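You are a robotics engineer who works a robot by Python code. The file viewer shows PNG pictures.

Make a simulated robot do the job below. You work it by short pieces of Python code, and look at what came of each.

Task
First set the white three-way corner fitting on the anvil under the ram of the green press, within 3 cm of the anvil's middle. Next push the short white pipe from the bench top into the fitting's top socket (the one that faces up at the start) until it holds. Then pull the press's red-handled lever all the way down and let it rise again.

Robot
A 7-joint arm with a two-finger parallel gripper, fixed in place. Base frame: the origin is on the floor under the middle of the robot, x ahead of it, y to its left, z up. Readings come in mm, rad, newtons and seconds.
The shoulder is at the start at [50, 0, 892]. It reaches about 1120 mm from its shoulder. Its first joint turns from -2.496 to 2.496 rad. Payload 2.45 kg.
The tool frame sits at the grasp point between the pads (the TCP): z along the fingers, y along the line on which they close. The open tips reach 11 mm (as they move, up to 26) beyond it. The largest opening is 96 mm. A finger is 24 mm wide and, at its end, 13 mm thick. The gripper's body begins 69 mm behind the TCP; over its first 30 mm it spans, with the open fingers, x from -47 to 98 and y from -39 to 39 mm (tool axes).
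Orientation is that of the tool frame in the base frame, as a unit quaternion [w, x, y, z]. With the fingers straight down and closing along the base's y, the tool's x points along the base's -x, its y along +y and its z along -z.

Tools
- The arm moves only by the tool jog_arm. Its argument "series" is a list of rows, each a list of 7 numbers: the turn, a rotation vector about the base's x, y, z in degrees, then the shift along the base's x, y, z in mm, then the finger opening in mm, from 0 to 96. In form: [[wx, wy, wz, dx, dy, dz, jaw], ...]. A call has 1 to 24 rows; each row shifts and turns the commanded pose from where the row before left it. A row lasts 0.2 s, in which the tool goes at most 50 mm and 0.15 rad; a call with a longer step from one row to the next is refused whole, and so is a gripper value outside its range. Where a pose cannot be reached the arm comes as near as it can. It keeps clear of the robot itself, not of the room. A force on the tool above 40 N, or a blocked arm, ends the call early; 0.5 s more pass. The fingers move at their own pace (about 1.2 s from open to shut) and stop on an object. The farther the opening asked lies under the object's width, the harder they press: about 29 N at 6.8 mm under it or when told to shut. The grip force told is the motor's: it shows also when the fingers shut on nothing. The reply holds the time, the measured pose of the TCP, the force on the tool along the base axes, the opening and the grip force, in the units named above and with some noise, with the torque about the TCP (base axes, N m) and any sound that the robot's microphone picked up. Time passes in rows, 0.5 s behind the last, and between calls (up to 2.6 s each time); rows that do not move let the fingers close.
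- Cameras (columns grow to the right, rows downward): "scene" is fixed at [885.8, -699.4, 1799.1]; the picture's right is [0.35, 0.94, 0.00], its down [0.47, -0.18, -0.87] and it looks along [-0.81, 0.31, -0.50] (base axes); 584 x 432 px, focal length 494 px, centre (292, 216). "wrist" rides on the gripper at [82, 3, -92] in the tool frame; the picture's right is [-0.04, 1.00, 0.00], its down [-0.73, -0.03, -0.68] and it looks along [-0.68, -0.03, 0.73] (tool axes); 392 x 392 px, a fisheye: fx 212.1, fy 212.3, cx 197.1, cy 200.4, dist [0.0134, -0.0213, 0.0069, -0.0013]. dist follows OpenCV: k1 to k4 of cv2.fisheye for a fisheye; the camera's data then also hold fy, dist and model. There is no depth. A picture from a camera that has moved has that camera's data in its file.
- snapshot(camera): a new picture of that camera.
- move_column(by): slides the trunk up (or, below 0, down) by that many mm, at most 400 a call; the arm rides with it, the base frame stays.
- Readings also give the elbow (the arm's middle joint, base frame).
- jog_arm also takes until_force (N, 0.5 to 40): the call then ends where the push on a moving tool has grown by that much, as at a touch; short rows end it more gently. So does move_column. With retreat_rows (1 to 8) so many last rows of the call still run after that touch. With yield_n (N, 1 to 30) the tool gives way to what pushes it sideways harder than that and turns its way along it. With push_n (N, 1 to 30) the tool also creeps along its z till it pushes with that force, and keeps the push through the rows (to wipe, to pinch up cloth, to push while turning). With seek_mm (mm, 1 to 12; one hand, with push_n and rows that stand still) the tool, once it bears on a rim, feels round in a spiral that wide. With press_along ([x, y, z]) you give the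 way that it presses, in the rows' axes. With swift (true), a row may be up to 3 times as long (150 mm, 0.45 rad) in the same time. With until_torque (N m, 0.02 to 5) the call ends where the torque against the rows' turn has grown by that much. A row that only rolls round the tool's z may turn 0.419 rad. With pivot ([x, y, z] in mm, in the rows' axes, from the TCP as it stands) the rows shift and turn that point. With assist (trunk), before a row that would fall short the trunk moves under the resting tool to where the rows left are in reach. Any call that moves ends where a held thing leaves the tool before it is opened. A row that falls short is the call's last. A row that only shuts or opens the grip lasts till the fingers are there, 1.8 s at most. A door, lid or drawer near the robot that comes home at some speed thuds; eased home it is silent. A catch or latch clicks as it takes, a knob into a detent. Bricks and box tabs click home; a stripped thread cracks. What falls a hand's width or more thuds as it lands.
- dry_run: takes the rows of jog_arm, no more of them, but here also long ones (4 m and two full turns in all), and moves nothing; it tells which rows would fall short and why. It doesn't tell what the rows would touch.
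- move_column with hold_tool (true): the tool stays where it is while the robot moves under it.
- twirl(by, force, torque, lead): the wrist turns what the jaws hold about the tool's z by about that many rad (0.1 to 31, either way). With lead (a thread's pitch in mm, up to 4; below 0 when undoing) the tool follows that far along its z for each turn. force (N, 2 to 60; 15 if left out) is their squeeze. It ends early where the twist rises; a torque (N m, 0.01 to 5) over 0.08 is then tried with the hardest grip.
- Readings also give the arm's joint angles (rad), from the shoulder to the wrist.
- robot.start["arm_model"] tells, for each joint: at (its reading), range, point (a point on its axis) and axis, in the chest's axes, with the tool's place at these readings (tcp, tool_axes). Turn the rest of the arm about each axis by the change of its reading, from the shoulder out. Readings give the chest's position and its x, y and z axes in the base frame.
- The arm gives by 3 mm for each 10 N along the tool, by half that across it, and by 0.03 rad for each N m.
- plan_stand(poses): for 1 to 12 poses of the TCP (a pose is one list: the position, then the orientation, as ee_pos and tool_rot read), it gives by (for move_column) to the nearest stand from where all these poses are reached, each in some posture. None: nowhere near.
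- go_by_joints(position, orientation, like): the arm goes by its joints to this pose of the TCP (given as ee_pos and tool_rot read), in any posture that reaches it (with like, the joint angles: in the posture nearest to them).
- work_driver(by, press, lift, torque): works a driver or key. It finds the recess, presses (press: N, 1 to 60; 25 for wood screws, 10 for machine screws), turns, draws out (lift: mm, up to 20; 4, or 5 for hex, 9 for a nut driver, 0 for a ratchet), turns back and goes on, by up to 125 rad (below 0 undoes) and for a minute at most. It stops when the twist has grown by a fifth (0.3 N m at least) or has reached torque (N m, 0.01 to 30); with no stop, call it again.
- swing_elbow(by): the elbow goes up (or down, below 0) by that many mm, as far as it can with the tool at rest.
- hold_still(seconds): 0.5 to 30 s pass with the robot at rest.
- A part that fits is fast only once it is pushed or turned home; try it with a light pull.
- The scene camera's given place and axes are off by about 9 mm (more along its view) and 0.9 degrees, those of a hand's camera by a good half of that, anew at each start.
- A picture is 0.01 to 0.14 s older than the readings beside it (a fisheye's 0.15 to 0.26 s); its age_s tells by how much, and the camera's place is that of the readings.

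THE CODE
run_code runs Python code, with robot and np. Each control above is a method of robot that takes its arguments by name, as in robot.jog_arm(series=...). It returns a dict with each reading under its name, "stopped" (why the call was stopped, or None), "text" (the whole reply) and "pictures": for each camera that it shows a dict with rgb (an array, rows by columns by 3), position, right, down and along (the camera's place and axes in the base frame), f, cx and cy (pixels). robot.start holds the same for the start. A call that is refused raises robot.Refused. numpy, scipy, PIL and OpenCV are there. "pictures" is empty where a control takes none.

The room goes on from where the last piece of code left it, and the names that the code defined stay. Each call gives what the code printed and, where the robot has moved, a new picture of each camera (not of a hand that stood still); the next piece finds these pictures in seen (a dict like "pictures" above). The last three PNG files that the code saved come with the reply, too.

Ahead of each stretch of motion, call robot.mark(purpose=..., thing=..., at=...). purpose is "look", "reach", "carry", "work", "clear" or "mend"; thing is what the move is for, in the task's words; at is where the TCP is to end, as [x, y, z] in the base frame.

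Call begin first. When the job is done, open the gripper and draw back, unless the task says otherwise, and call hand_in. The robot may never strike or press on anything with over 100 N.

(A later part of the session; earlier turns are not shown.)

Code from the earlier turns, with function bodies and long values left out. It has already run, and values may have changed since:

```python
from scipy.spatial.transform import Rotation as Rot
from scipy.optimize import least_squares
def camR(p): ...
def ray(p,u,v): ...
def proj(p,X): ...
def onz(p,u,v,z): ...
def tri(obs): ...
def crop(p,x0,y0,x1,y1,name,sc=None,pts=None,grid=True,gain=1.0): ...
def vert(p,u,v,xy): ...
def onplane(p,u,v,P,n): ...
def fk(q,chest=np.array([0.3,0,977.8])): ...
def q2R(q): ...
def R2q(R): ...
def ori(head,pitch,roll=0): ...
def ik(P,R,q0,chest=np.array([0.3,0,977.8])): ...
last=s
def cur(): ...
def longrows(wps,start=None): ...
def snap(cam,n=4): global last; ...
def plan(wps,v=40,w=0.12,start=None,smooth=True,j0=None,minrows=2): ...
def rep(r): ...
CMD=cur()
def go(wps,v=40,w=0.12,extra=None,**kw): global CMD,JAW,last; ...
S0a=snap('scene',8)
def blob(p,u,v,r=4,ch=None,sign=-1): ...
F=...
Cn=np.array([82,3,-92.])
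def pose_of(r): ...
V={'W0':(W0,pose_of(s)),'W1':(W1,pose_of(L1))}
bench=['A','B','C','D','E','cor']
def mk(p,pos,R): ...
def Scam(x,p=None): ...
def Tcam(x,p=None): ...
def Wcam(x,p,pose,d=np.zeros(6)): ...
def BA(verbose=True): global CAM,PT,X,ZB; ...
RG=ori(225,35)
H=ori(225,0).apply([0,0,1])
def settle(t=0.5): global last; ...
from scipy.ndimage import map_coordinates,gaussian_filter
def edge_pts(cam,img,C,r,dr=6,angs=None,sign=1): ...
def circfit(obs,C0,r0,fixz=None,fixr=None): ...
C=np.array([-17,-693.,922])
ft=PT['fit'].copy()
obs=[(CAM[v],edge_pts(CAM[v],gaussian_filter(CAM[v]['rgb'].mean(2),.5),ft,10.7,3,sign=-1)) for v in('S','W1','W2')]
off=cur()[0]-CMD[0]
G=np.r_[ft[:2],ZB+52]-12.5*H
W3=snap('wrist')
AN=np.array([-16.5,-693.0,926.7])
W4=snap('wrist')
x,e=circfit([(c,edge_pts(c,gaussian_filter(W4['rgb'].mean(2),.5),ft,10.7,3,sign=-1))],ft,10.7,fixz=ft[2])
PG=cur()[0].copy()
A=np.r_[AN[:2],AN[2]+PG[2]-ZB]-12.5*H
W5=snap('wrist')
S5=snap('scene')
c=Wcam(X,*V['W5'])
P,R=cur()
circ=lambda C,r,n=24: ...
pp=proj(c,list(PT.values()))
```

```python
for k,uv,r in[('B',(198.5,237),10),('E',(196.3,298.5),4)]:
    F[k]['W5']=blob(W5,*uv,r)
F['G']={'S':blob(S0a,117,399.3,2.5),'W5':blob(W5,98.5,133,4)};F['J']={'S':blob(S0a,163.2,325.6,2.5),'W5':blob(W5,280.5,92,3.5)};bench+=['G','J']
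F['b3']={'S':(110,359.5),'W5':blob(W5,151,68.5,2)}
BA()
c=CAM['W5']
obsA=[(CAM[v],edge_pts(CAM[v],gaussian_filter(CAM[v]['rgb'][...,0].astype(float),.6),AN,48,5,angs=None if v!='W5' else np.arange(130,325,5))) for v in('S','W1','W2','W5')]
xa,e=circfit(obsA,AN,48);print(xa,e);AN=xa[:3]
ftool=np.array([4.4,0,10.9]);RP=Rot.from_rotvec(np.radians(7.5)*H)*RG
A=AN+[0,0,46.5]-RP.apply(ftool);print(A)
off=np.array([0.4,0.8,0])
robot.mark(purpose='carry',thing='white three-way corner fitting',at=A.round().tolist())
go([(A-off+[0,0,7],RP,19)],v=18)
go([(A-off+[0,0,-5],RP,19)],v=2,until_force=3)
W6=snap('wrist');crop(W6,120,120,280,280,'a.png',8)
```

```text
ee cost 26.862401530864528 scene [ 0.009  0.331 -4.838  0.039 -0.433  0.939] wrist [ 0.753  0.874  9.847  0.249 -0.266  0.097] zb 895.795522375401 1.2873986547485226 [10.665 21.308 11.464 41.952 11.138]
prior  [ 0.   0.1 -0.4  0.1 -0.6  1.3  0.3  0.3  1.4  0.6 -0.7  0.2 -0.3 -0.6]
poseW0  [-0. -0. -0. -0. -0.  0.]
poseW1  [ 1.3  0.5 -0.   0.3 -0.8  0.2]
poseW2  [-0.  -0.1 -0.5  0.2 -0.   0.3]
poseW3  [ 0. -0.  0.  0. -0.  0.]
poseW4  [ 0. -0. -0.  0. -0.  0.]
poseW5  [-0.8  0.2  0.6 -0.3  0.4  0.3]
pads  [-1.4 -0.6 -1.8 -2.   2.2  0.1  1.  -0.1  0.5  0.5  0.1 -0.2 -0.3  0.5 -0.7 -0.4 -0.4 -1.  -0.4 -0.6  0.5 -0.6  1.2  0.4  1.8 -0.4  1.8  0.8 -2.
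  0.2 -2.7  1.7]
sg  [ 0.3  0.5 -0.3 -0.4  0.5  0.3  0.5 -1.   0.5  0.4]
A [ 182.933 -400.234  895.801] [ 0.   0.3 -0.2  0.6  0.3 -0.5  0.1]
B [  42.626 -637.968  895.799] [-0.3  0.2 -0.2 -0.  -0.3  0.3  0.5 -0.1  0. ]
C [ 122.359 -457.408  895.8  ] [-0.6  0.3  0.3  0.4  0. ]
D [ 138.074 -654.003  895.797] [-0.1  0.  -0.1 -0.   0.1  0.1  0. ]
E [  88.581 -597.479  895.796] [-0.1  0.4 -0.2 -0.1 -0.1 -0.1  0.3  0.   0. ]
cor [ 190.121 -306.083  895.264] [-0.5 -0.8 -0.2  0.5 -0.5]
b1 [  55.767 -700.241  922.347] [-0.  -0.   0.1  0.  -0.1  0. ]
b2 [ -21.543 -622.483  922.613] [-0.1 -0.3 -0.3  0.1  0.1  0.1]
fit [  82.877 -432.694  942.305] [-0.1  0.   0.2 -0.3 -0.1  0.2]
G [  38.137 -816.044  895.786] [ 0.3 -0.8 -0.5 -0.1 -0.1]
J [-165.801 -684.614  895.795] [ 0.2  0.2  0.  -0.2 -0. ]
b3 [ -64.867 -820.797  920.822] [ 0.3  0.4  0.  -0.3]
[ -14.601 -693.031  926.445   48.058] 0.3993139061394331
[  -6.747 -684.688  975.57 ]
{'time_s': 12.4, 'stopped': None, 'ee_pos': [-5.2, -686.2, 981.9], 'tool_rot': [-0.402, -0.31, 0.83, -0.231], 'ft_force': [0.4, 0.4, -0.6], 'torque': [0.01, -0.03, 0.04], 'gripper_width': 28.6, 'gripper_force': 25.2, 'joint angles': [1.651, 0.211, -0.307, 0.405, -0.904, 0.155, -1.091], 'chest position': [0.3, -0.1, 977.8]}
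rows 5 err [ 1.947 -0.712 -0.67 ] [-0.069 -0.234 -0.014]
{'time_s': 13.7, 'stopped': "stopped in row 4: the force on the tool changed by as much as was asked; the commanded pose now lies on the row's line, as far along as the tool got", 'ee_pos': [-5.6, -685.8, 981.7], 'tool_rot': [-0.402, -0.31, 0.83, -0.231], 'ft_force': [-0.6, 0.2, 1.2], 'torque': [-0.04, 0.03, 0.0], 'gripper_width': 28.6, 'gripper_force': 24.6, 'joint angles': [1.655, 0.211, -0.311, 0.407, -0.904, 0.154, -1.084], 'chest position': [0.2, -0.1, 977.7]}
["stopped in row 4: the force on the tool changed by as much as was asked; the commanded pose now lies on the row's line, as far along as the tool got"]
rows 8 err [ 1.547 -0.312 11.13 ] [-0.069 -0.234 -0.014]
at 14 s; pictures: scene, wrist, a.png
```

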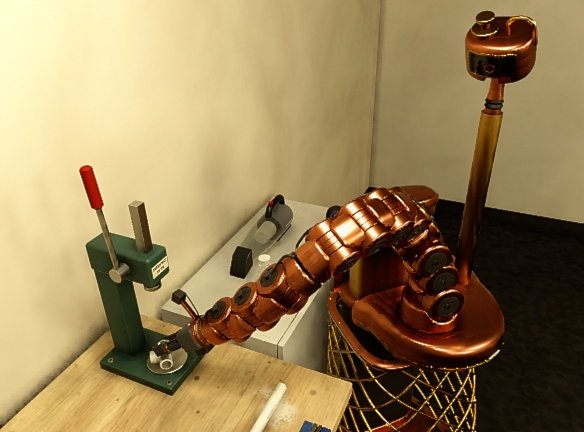

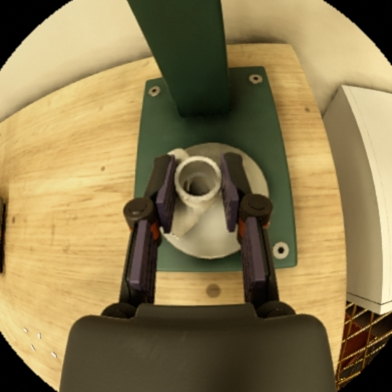

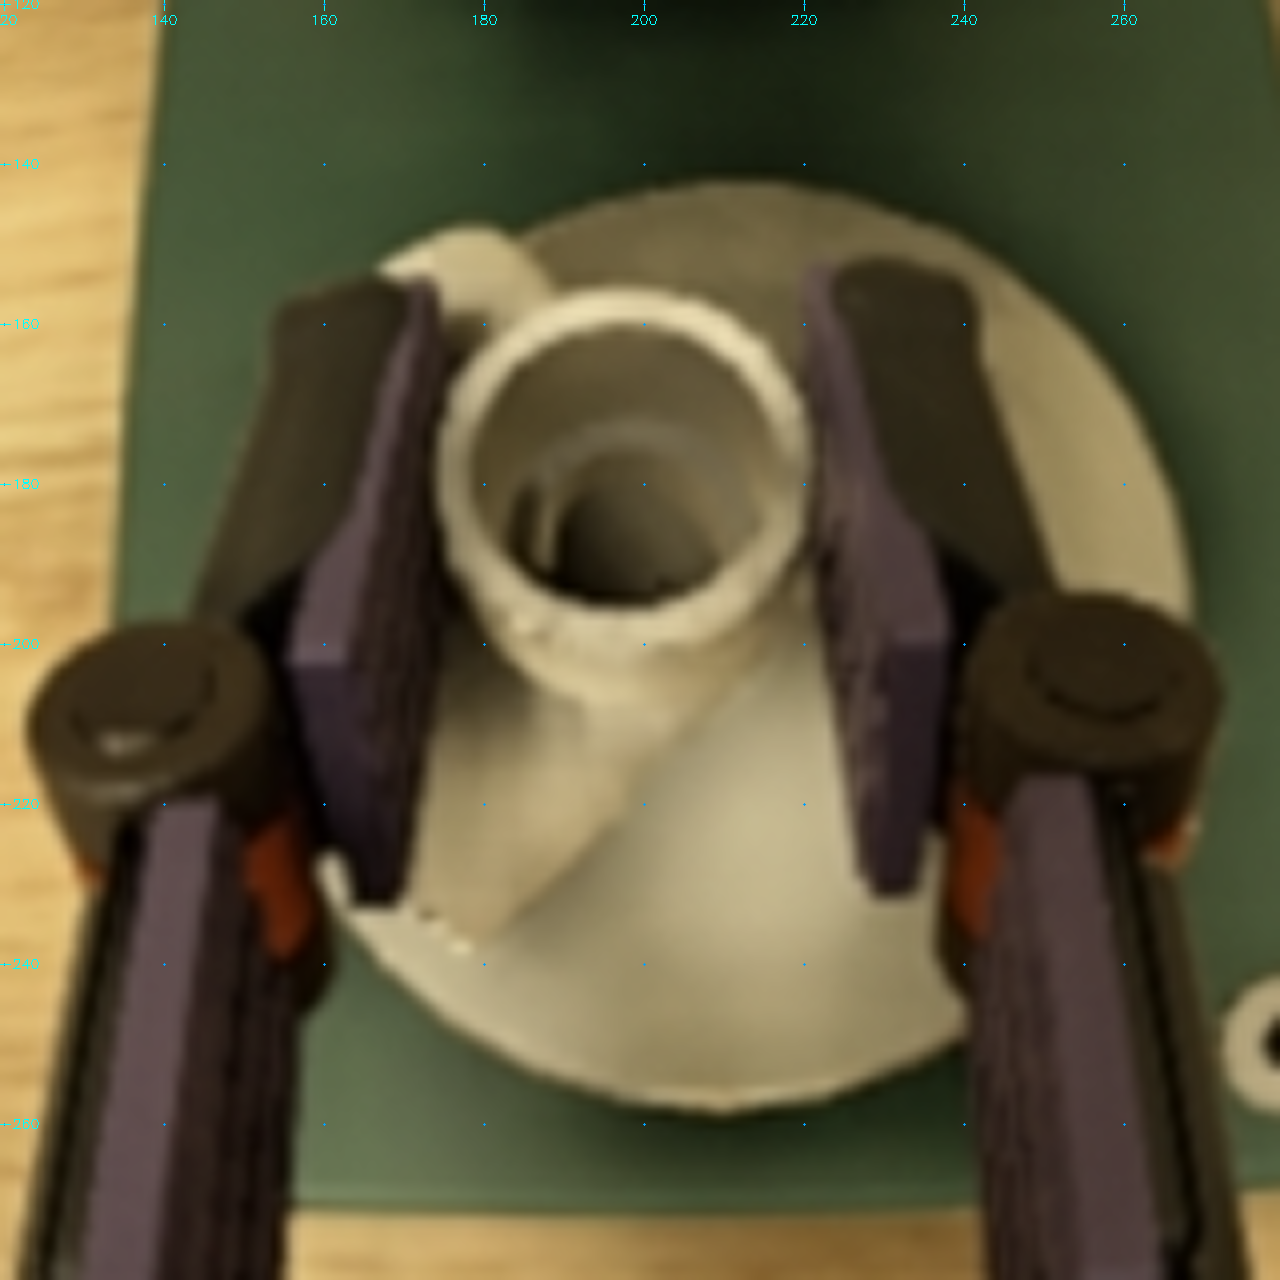

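```python
settle()
W6=snap('wrist',6);S6=snap('scene',8);V['W6']=(W6,pose_of(last));c=Wcam(X,*V['W6']);P,R=cur();print(R.inv().apply(W6['position']-P))
angs=[a for a in range(0,360,4) if (lambda u:(u[1]<151 and u[0]>188) or (u[0]>246 and u[1]<192) or (u[1]>240 and 168<u[0]<236))(proj(c,AN+48*np.array([np.cos(np.radians(a)),np.sin(np.radians(a)),0]))[0])]
ep=edge_pts(c,gaussian_filter(W6['rgb'][...,0].astype(float),.6),AN,48,4,angs=angs)
print(circfit([(c,ep)],AN,48,fixr=48.05),'fit top',P+R.apply(ftool))
fT=P+R.apply(ftool)
crop(W6,130,130,280,280,'a.png',9,pts=np.r_[ep,proj(c,circ(fT,10.67)),proj(c,circ(fT-[0,0,19],8)),proj(c,AN)])
SC=Scam(X,S6)
crop(S6,130,260,230,390,'b.png',12,pts=np.r_[proj(SC,circ(fT,13.3)),proj(SC,AN)])
```

```text
{'time_s': 14.2, 'stopped': None, 'ee_pos': [-5.6, -685.8, 981.7], 'tool_rot': [-0.403, -0.31, 0.83, -0.231], 'ft_force': [-0.1, 0.4, 1.0], 'torque': [0.03, 0.03, 0.01], 'gripper_width': 28.6, 'gripper_force': 25.1, 'joint angles': [1.655, 0.211, -0.311, 0.407, -0.904, 0.154, -1.084], 'chest position': [0.2, -0.1, 977.8]}
['mean force: [-0.17, -0.07, 1.12]']
[ 80.846   4.251 -92.045]
(array([ -13.879, -694.946,  926.763,   48.05 ]), np.float64(0.1412289827633053)) fit top [ -13.453 -694.142  979.071]
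at 14 s; pictures: scene, wrist, a.png, b.png
```

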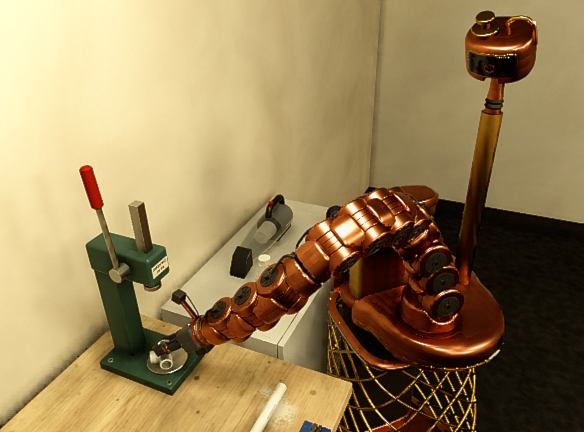

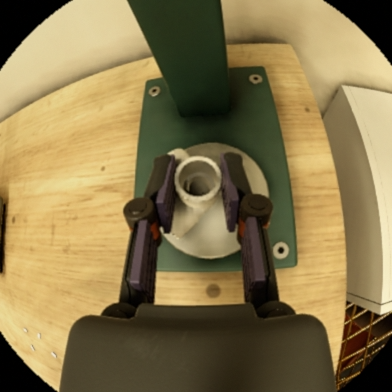

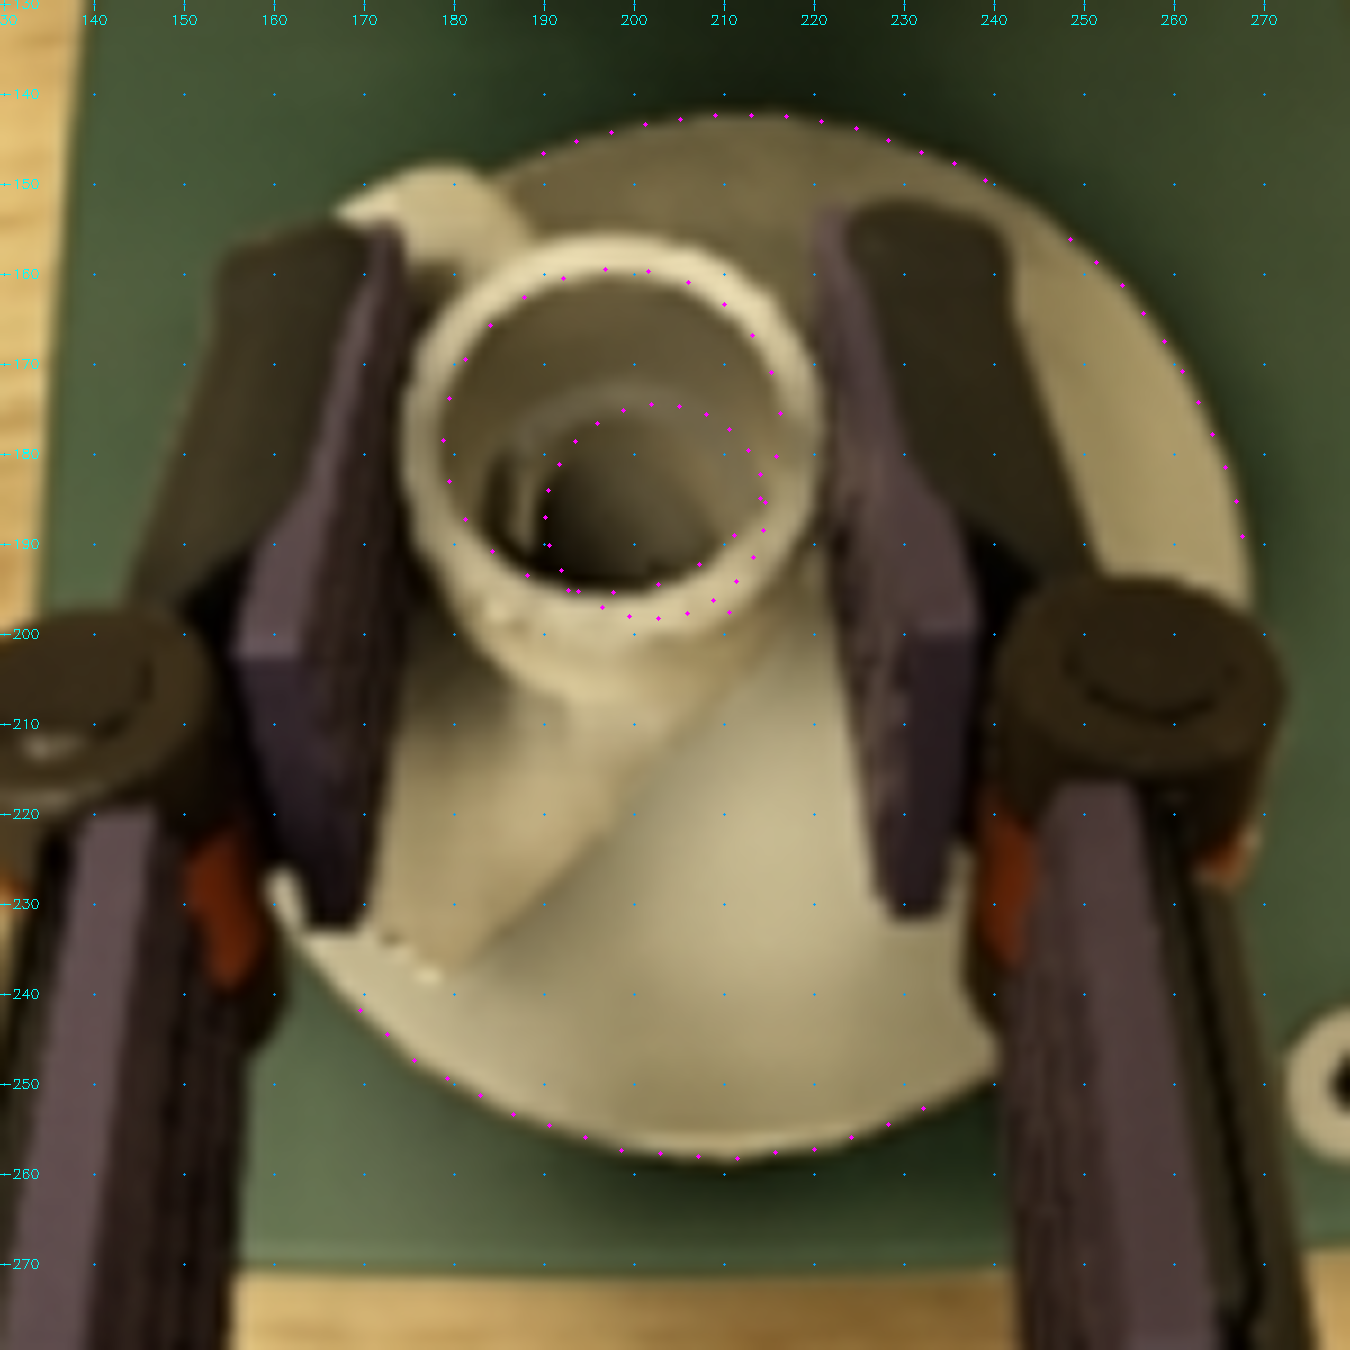

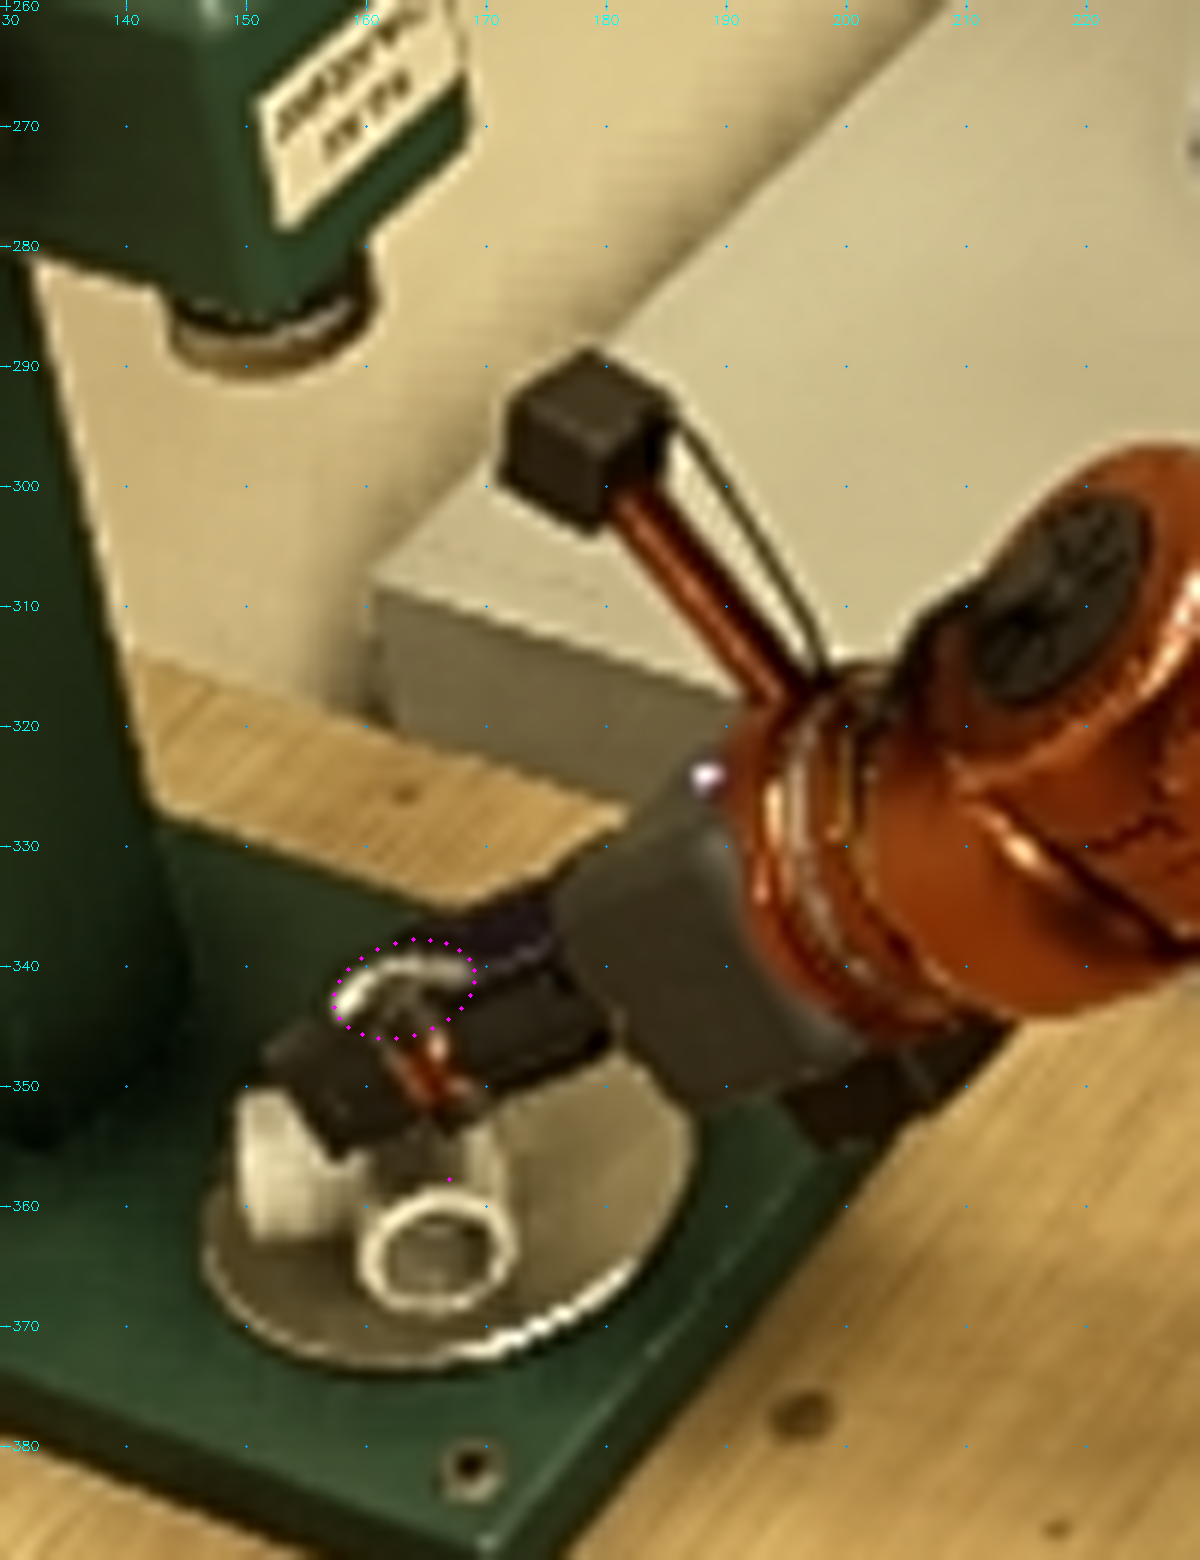

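```python
robot.mark(purpose='clear',thing='white three-way corner fitting',at=(cur()[0]-70*H+[0,0,55]).round().tolist())
last=robot.jog_arm(series=[[0,0,0,0,0,0,46]]);JAW=46;rep(last)
W7=snap('wrist',6);V['W7']=(W7,pose_of(last));c=Wcam(X,*V['W7'])
crop(W7,130,130,280,280,'a.png',9,pts=np.r_[proj(c,circ(AN+[0,0,47],10.67)),proj(c,AN)])
```

```text
{'time_s': 15.0, 'stopped': None, 'ee_pos': [-5.6, -685.9, 981.6], 'tool_rot': [-0.402, -0.31, 0.83, -0.231], 'ft_force': [0.1, -0.9, -1.0], 'torque': [0.02, 0.0, 0.0], 'gripper_width': 45.6, 'gripper_force': 0.0, 'joint angles': [1.655, 0.211, -0.311, 0.407, -0.904, 0.154, -1.084], 'chest position': [0.3, -0.1, 977.8]}
['mean force: [-0.17, -0.18, 0.43]']
at 15 s; pictures: scene, wrist, a.png
```

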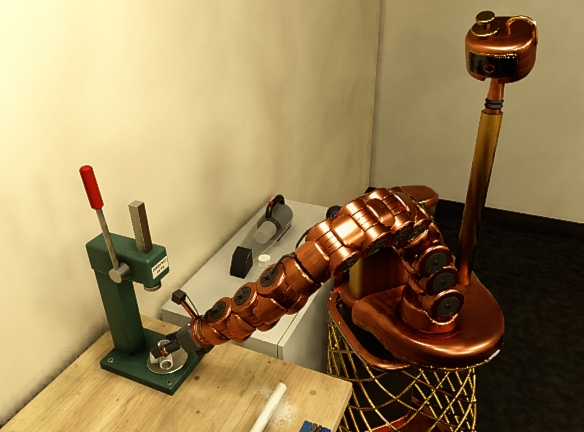

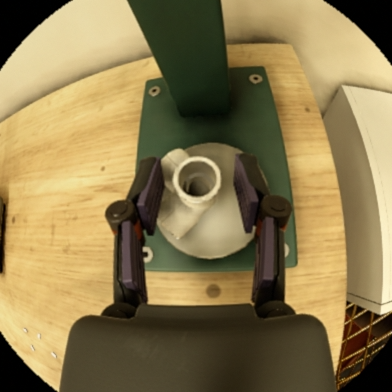

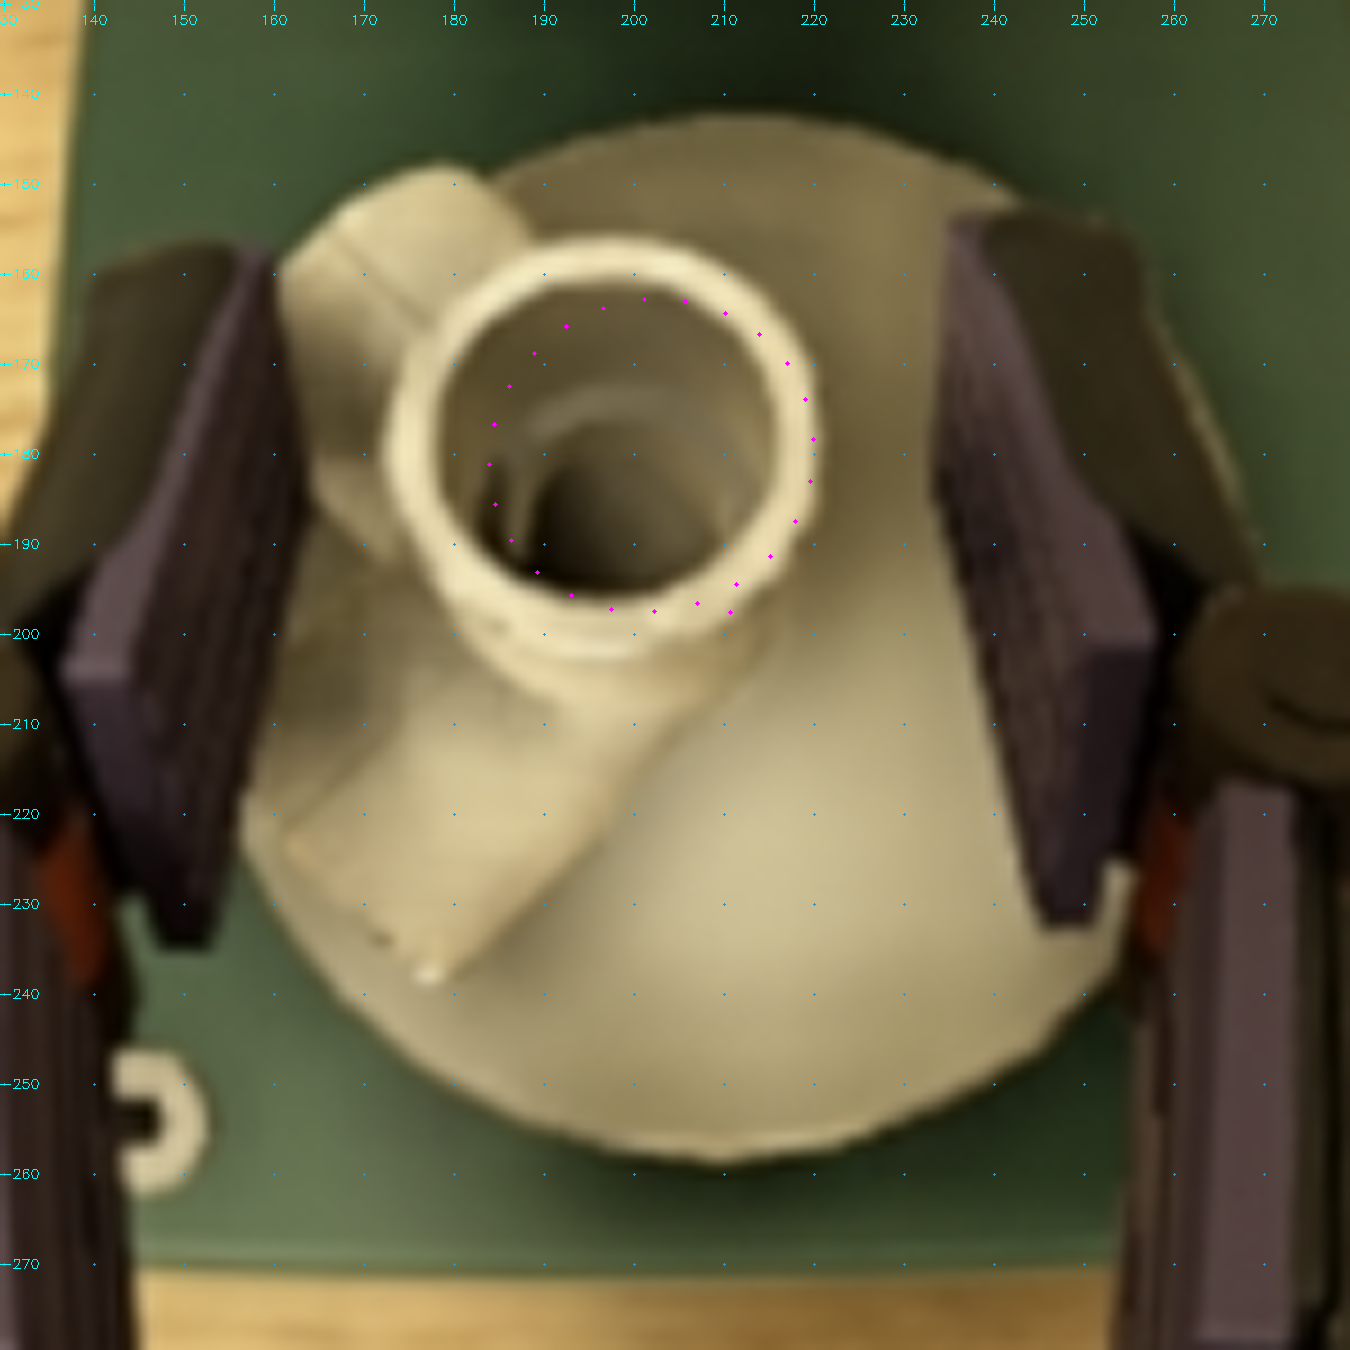

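```python
P,R=CMD
robot.mark(purpose='clear',thing='white three-way corner fitting',at=(P-80*H+[0,0,45]).round().tolist())
go([(P-25*H+[0,0,20],RP,46),(P-80*H+[0,0,45],ori(225,36),46)],v=25)
W8=snap('wrist',6);S8=snap('scene',10);V['W8']=(W8,pose_of(last));c=Wcam(X,*V['W8']);SC=Scam(X,S8)
pp=proj(c,list(PT.values()));print(dict(zip(PT,pp.round(1).tolist())))
ax=AN+np.outer(np.arange(0,55,10),[0,0,1])
crop(W8,140,80,260,190,'a.png',12,pts=proj(c,ax))
crop(S8,135,325,200,385,'b.png',20,pts=proj(SC,ax))
```

```text
{'time_s': 16.6, 'stopped': None, 'ee_pos': [48.4, -627.3, 1027.0], 'tool_rot': [-0.421, -0.341, 0.822, -0.172], 'ft_force': [-0.1, -0.4, -0.9], 'torque': [-0.02, 0.01, 0.0], 'gripper_width': 45.6, 'gripper_force': 0.0, 'joint angles': [1.398, 0.171, -0.204, 0.429, -0.871, 0.236, -1.278], 'chest position': [0.2, 0.0, 977.8]}
rows 6 err [-2.569  1.931  0.3  ] [ 0.08   0.273 -0.066]
{'A': [253.4, 401.0], 'B': [197.9, 211.3], 'C': [259.5, 355.5], 'D': [132.1, 260.0], 'E': [195.9, 264.8], 'cor': [287.6, 421.3], 'b1': [147.6, 177.4], 'b2': [248.5, 174.2], 'fit': [309.2, 358.6], 'G': [110.0, 123.6], 'J': [270.6, 89.2], 'b3': [156.9, 67.8]}
at 17 s; pictures: scene, wrist, a.png, b.png
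```

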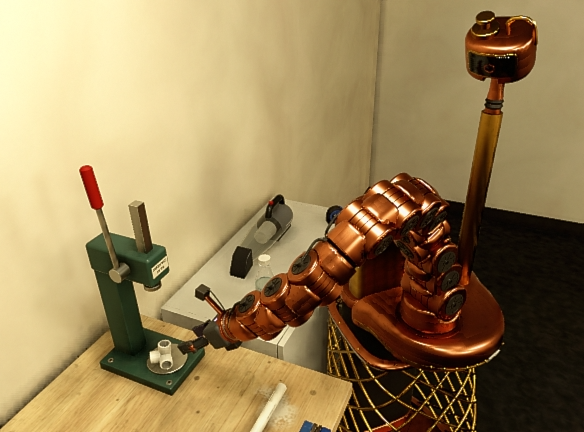

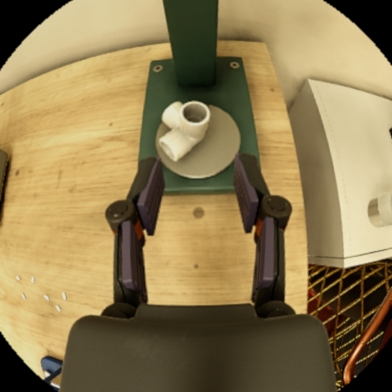

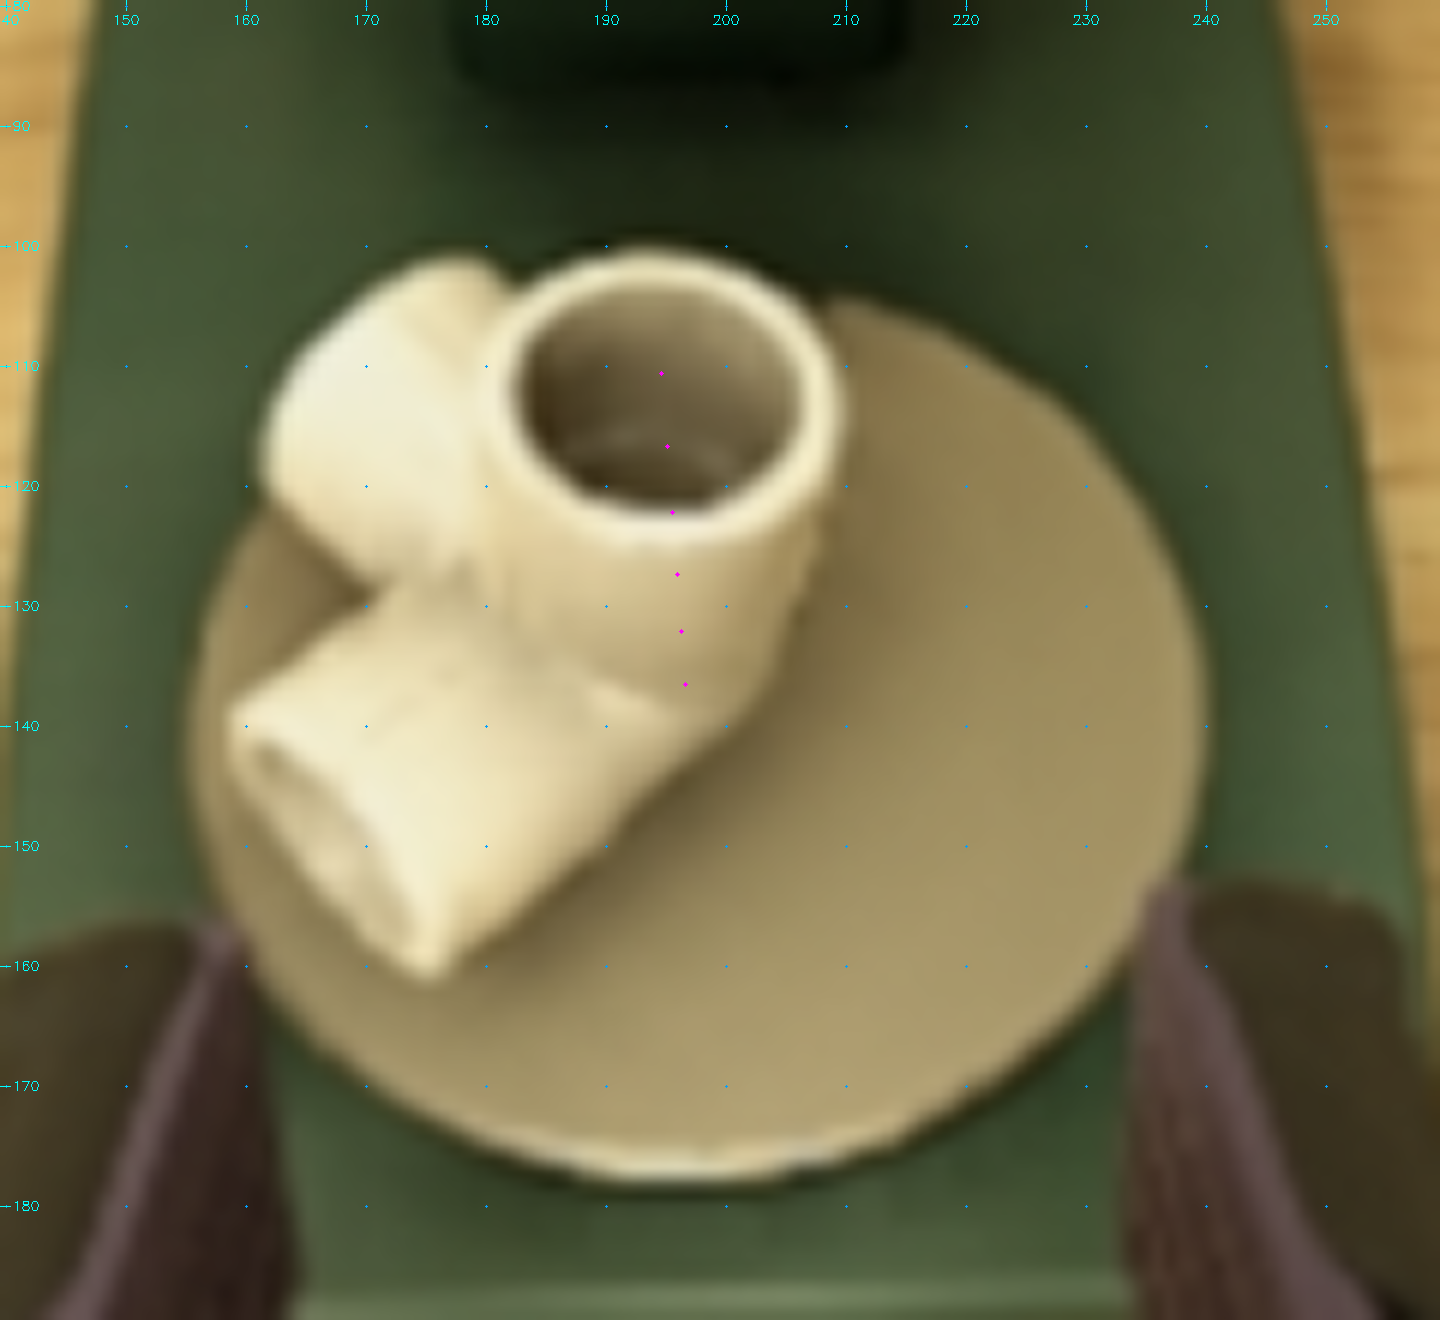

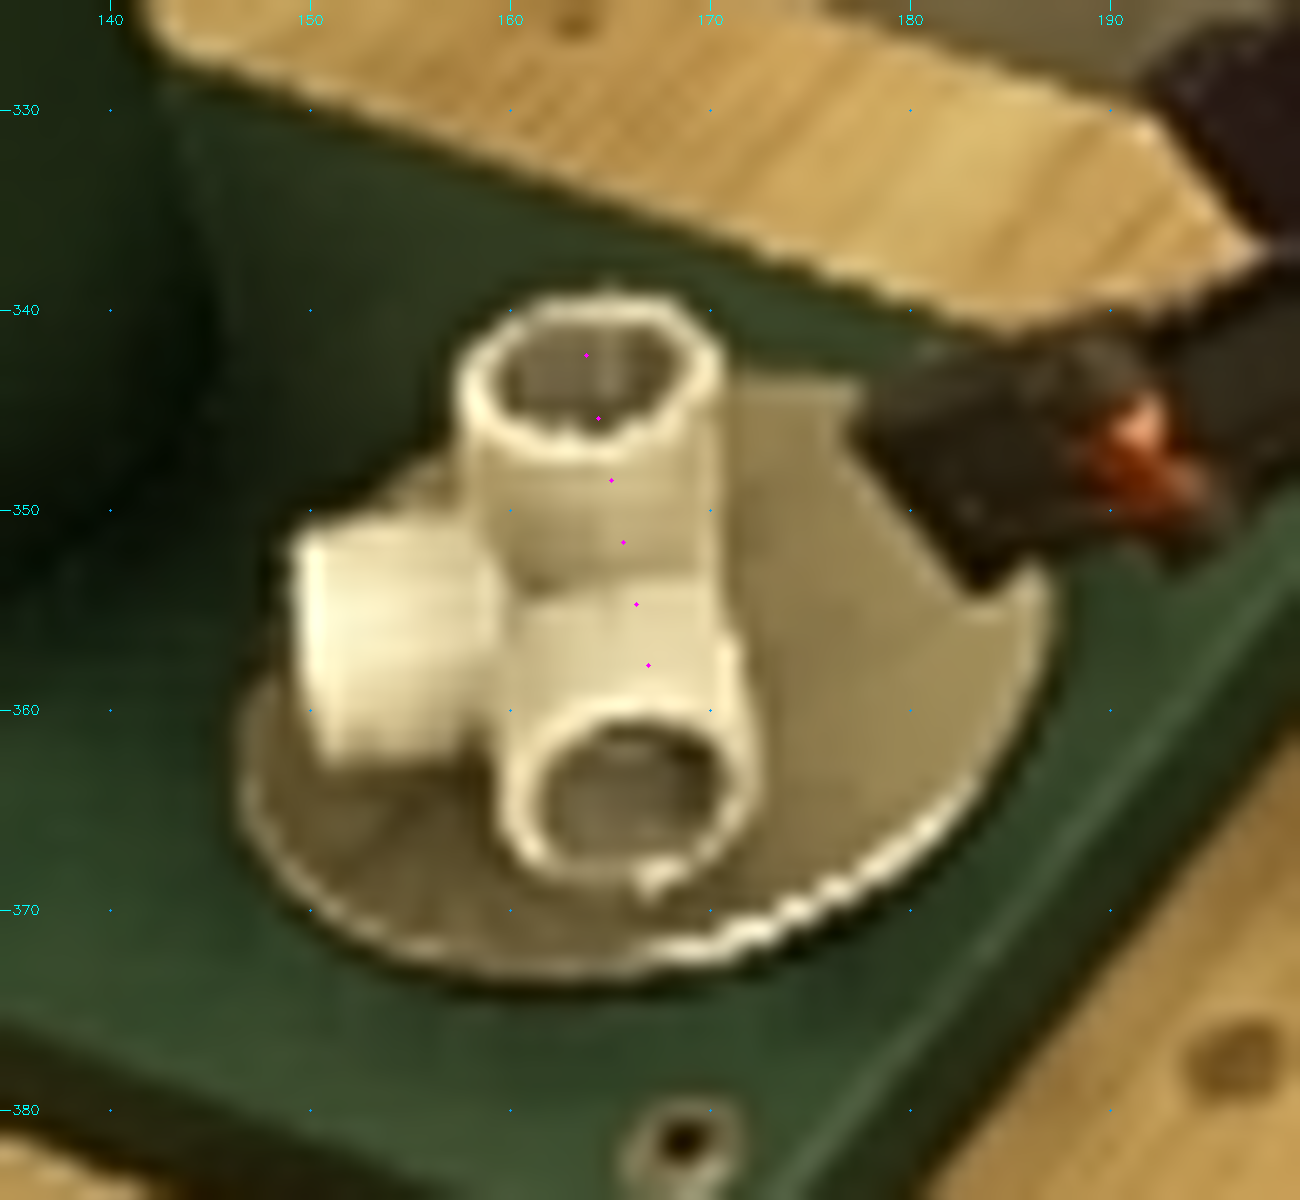

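```python
def addview(v,keys):
    c=Wcam(X,*V[v])
    for k in keys:
        uv=proj(c,PT[k])[0];d=np.linalg.norm(PT[k]-c['position'])
        r={'A':10,'B':10.5,'G':6,'J':6,'E':4,'D':5,'C':4}.get(k,3.6)*212/d
        b=blob(V[v][0],*uv,max(r,2));F[k][v]=b;print(v,k,np.round(np.array(b)-uv,1))
addview('W7',['B','G','J','b3']);addview('W8',['B','G','J','b3','E'])
addview('W3',['B','D','E','b1']);addview('W4',['B','D','E','b1'])
BA(False)
for i,v in enumerate(V): print(v,X[18+6*i:24+6*i], V[v][0]['position']-V[v][1][0]-V[v][1][1].apply(Cn))
obsA=[(CAM[v],o[1]) for v,o in zip(('S','W1','W2','W5'),obsA)]+[(CAM['W7'],ep)]
xa,e=circfit(obsA,AN,48);print('anvil',xa,e);AN=xa[:3]
def circ3(C,n,r,N=180):
    a=np.cross(n,[.3,.5,.81]);a/=np.linalg.norm(a);b=np.cross(n,a);t=np.arange(N)*2*np.pi/N
    return C+r*(np.outer(np.cos(t),a)+np.outer(np.sin(t),b))
def dcurve(uv,pts):
    out=[];cen=uv.mean(0)
    for p in pts:
        i=np.argmin(np.linalg.norm(uv-p,axis=1));t=uv[(i+1)%len(uv)]-uv[i-1];n=np.array([t[1],-t[0]])/np.linalg.norm(t)
        out.append(np.dot(p-uv[i],n))
    return np.array(out)
def dline(cam,C,n,pts):
    out=[]
    for uv in pts:
        d=ray(cam,*uv);m=np.cross(d,n);m/=np.linalg.norm(m);out.append(abs(np.dot(C-cam['position'],m)))
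    return np.array(out)
cS=Scam(X,S8);c7=CAM['W7'];c8=CAM['W8']
top,e=tri([(cS,164,343.3),(c7,197,178.3),(c8,194.4,112.8)]);print('top',top,e,top-AN)
tin={k:edge_pts(c,gaussian_filter(c['rgb'].mean(2),.5),top,10.8,2.5,sign=-1) for k,c in(('S',cS),('7',c7),('8',c8))}
OB=[(cS,2,'i',tin['S'][::2]),(c7,2,'i',tin['7']),(c8,2,'i',tin['8']),
(cS,0,'i',[(161.3,364.7),(166,360.6),(170.8,363.5),(166,367.6),(163,361.8),(169.3,361.3),(169.5,366.3),(162.7,367)]),
(cS,0,'o',[(159.4,364.5),(172.5,363),(161,367.7),(171,367),(164,368.9)]),
(cS,1,'o',[(149.2,352),(149.4,356),(150.2,361)]),
(c8,0,'o',[(158.5,140),(159.7,145),(164,151.3),(170,158),(175,161.5)]),
(c8,0,'i',[(160.4,142),(165,143),(170,148.5),(174,156),(172,157.5)]),
(c8,1,'o',[(161,117),(163,111),(168,105.7),(174,101.7),(178,100.8)]),
(c7,1,'o',[(161,158.5),(166,153.5),(172,149.5),(178,147.8)]),
(c7,0,'o',[(161,223),(168,231.7),(177,239)]),
(c8,2,'o',[(194,100),(203,102.8),(209.7,113),(186,101.8),(208,107.5)]),
(c7,2,'o',[(197,155.5),(221,178),(213.5,162),(172.2,179)]),
(cS,2,'s',[(170.8,346),(170.7,350),(157.6,347),(157.9,349.5)]),
(cS,1,'s',[(152,351),(155,350.5),(152,363),(156,362.6)]),
(c8,0,'s',[(161,136.3),(167,131.8),(180,157.8),(188,151.3)]),
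(c8,1,'s',[(164,123),(168,126.8)]),
(c8,2,'s',[(209,119),(208,125)]),
(c7,0,'s',[(183,235),(194,224)])]
def fres(x,OB):
    C=x[:3];Rm=Rot.from_rotvec(x[3:6]).as_matrix();axs=[Rm[:,0],-Rm[:,1],Rm[:,2]];L,ri,ro=x[6:9];r=[]
    for c,a,t,pts in OB:
        if t=='s': r.append((dline(c,C,axs[a],pts)-ro)*c['f']/np.linalg.norm(C-c['position']))
        else: r.append(dcurve(proj(c,circ3(C+L*axs[a],axs[a],ri if t=='i' else ro)),np.array(pts)))
    return np.concatenate(r)
o=least_squares(fres,np.r_[top-[0,0,33],0,0,0,33,10.8,14],args=(OB,),loss='soft_l1',f_scale=.4,x_scale=[1,1,1,.03,.03,.03,1,1,1],diff_step=None)
xf=o.x;Rf=Rot.from_rotvec(xf[3:6]).as_matrix();print(xf,np.std(o.fun));print('axis',Rf[:,2],np.degrees(np.arccos(Rf[2,2])),'centre-AN',xf[:3]-AN,'mouth',xf[:3]+xf[6]*Rf[:,2]-AN,Rf)
def fpts(x):
    Rm=Rot.from_rotvec(x[3:6]).as_matrix();return np.concatenate([circ3(x[:3]+x[6]*a,a,r,24) for a in(Rm[:,0],-Rm[:,1],Rm[:,2]) for r in x[7:9]])
crop(W8,140,80,260,190,'a.png',12,pts=proj(c8,fpts(xf)))
crop(S8,135,325,200,385,'b.png',20,pts=proj(cS,fpts(xf)))
crop(W7,150,140,240,250,'c.png',12,pts=proj(c7,np.r_[fpts(xf),circ3(xf[:3]+(xf[6]-19)*Rf[:,2],Rf[:,2],xf[7],36)]))
```

```text
W7 B [-1.7 -0.2]
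W7 G [-2.1 -0.3]
W7 J [-1.3 -0.8]
W7 b3 [-2.3 -0.6]
W8 B [0. 1.]
W8 G [0.4 0.3]
W8 J [1.3 0.2]
W8 b3 [ 0.6 -0.1]
W8 E [0.1 1.1]
W3 B [ -1.2 -10.6]
W3 D [1.5 0.6]
W3 E [1.6 0.9]
W3 b1 [1.2 1.3]
W4 B [-0.2 -7.6]
W4 D [ 1.  -0.3]
W4 E [1.2 0.1]
W4 b1 [1.2 0.3]
ee cost 132.19726380569395 scene [ 1.229  1.146 -4.804  0.062 -0.506  0.883] wrist [ 1.081  0.518  9.885  0.085 -0.421  0.033] zb 895.6419652798604 1.03942535604618 [10.662 21.287 11.476 41.849 11.184]
W0 [ 0. -0. -0. -0.  0. -0.] [ 1.9   -0.016  2.094]
W1 [ 0.404  0.34  -0.06   0.067 -0.055  0.002] [ 0.639 -1.919 -0.436]
W2 [-0.142 -0.036 -0.475  0.06   0.015  0.003] [ 0.896 -2.36  -1.828]
W3 [ 0.339 -0.232  0.517 -0.085 -0.07  -0.006] [ 0.496 -1.66   1.172]
W4 [ 0.601 -0.053 -0.034  0.009 -0.064  0.05 ] [ 1.793 -1.616  0.144]
W5 [-0.243  0.088  0.851 -0.045  0.057  0.078] [-0.407  0.307  0.994]
W6 [ 0. -0.  0.  0.  0. -0.] [-0.295  1.285 -1.078]
W7 [-0.5    0.934 -0.615  0.116  0.041 -0.096] [-0.083  1.355 -1.109]
W8 [-0.327 -0.737 -0.048 -0.07  -0.004  0.181] [1.775 1.318 1.635]
anvil [ -14.509 -693.607  925.346   48.182] 0.3842092911420423
top [ -13.619 -693.835  973.703] [0.718058868434771, 0.6257839604079707, 0.1116550258510057] [ 0.89  -0.228 48.357]
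[ -10.694 -697.331  940.222   -0.083   -0.096   -0.047   34.191   11.051   14.448] 0.34661389337856374
axis [-0.093  0.085  0.992] 7.233175274952863 centre-AN [ 3.815 -3.724 14.876] mouth [ 0.627 -0.832 48.794] [[ 0.994  0.051 -0.093]
 [-0.043  0.995  0.085]
 [ 0.097 -0.08   0.992]]
at 17 s; pictures: a.png, b.png, c.png
```

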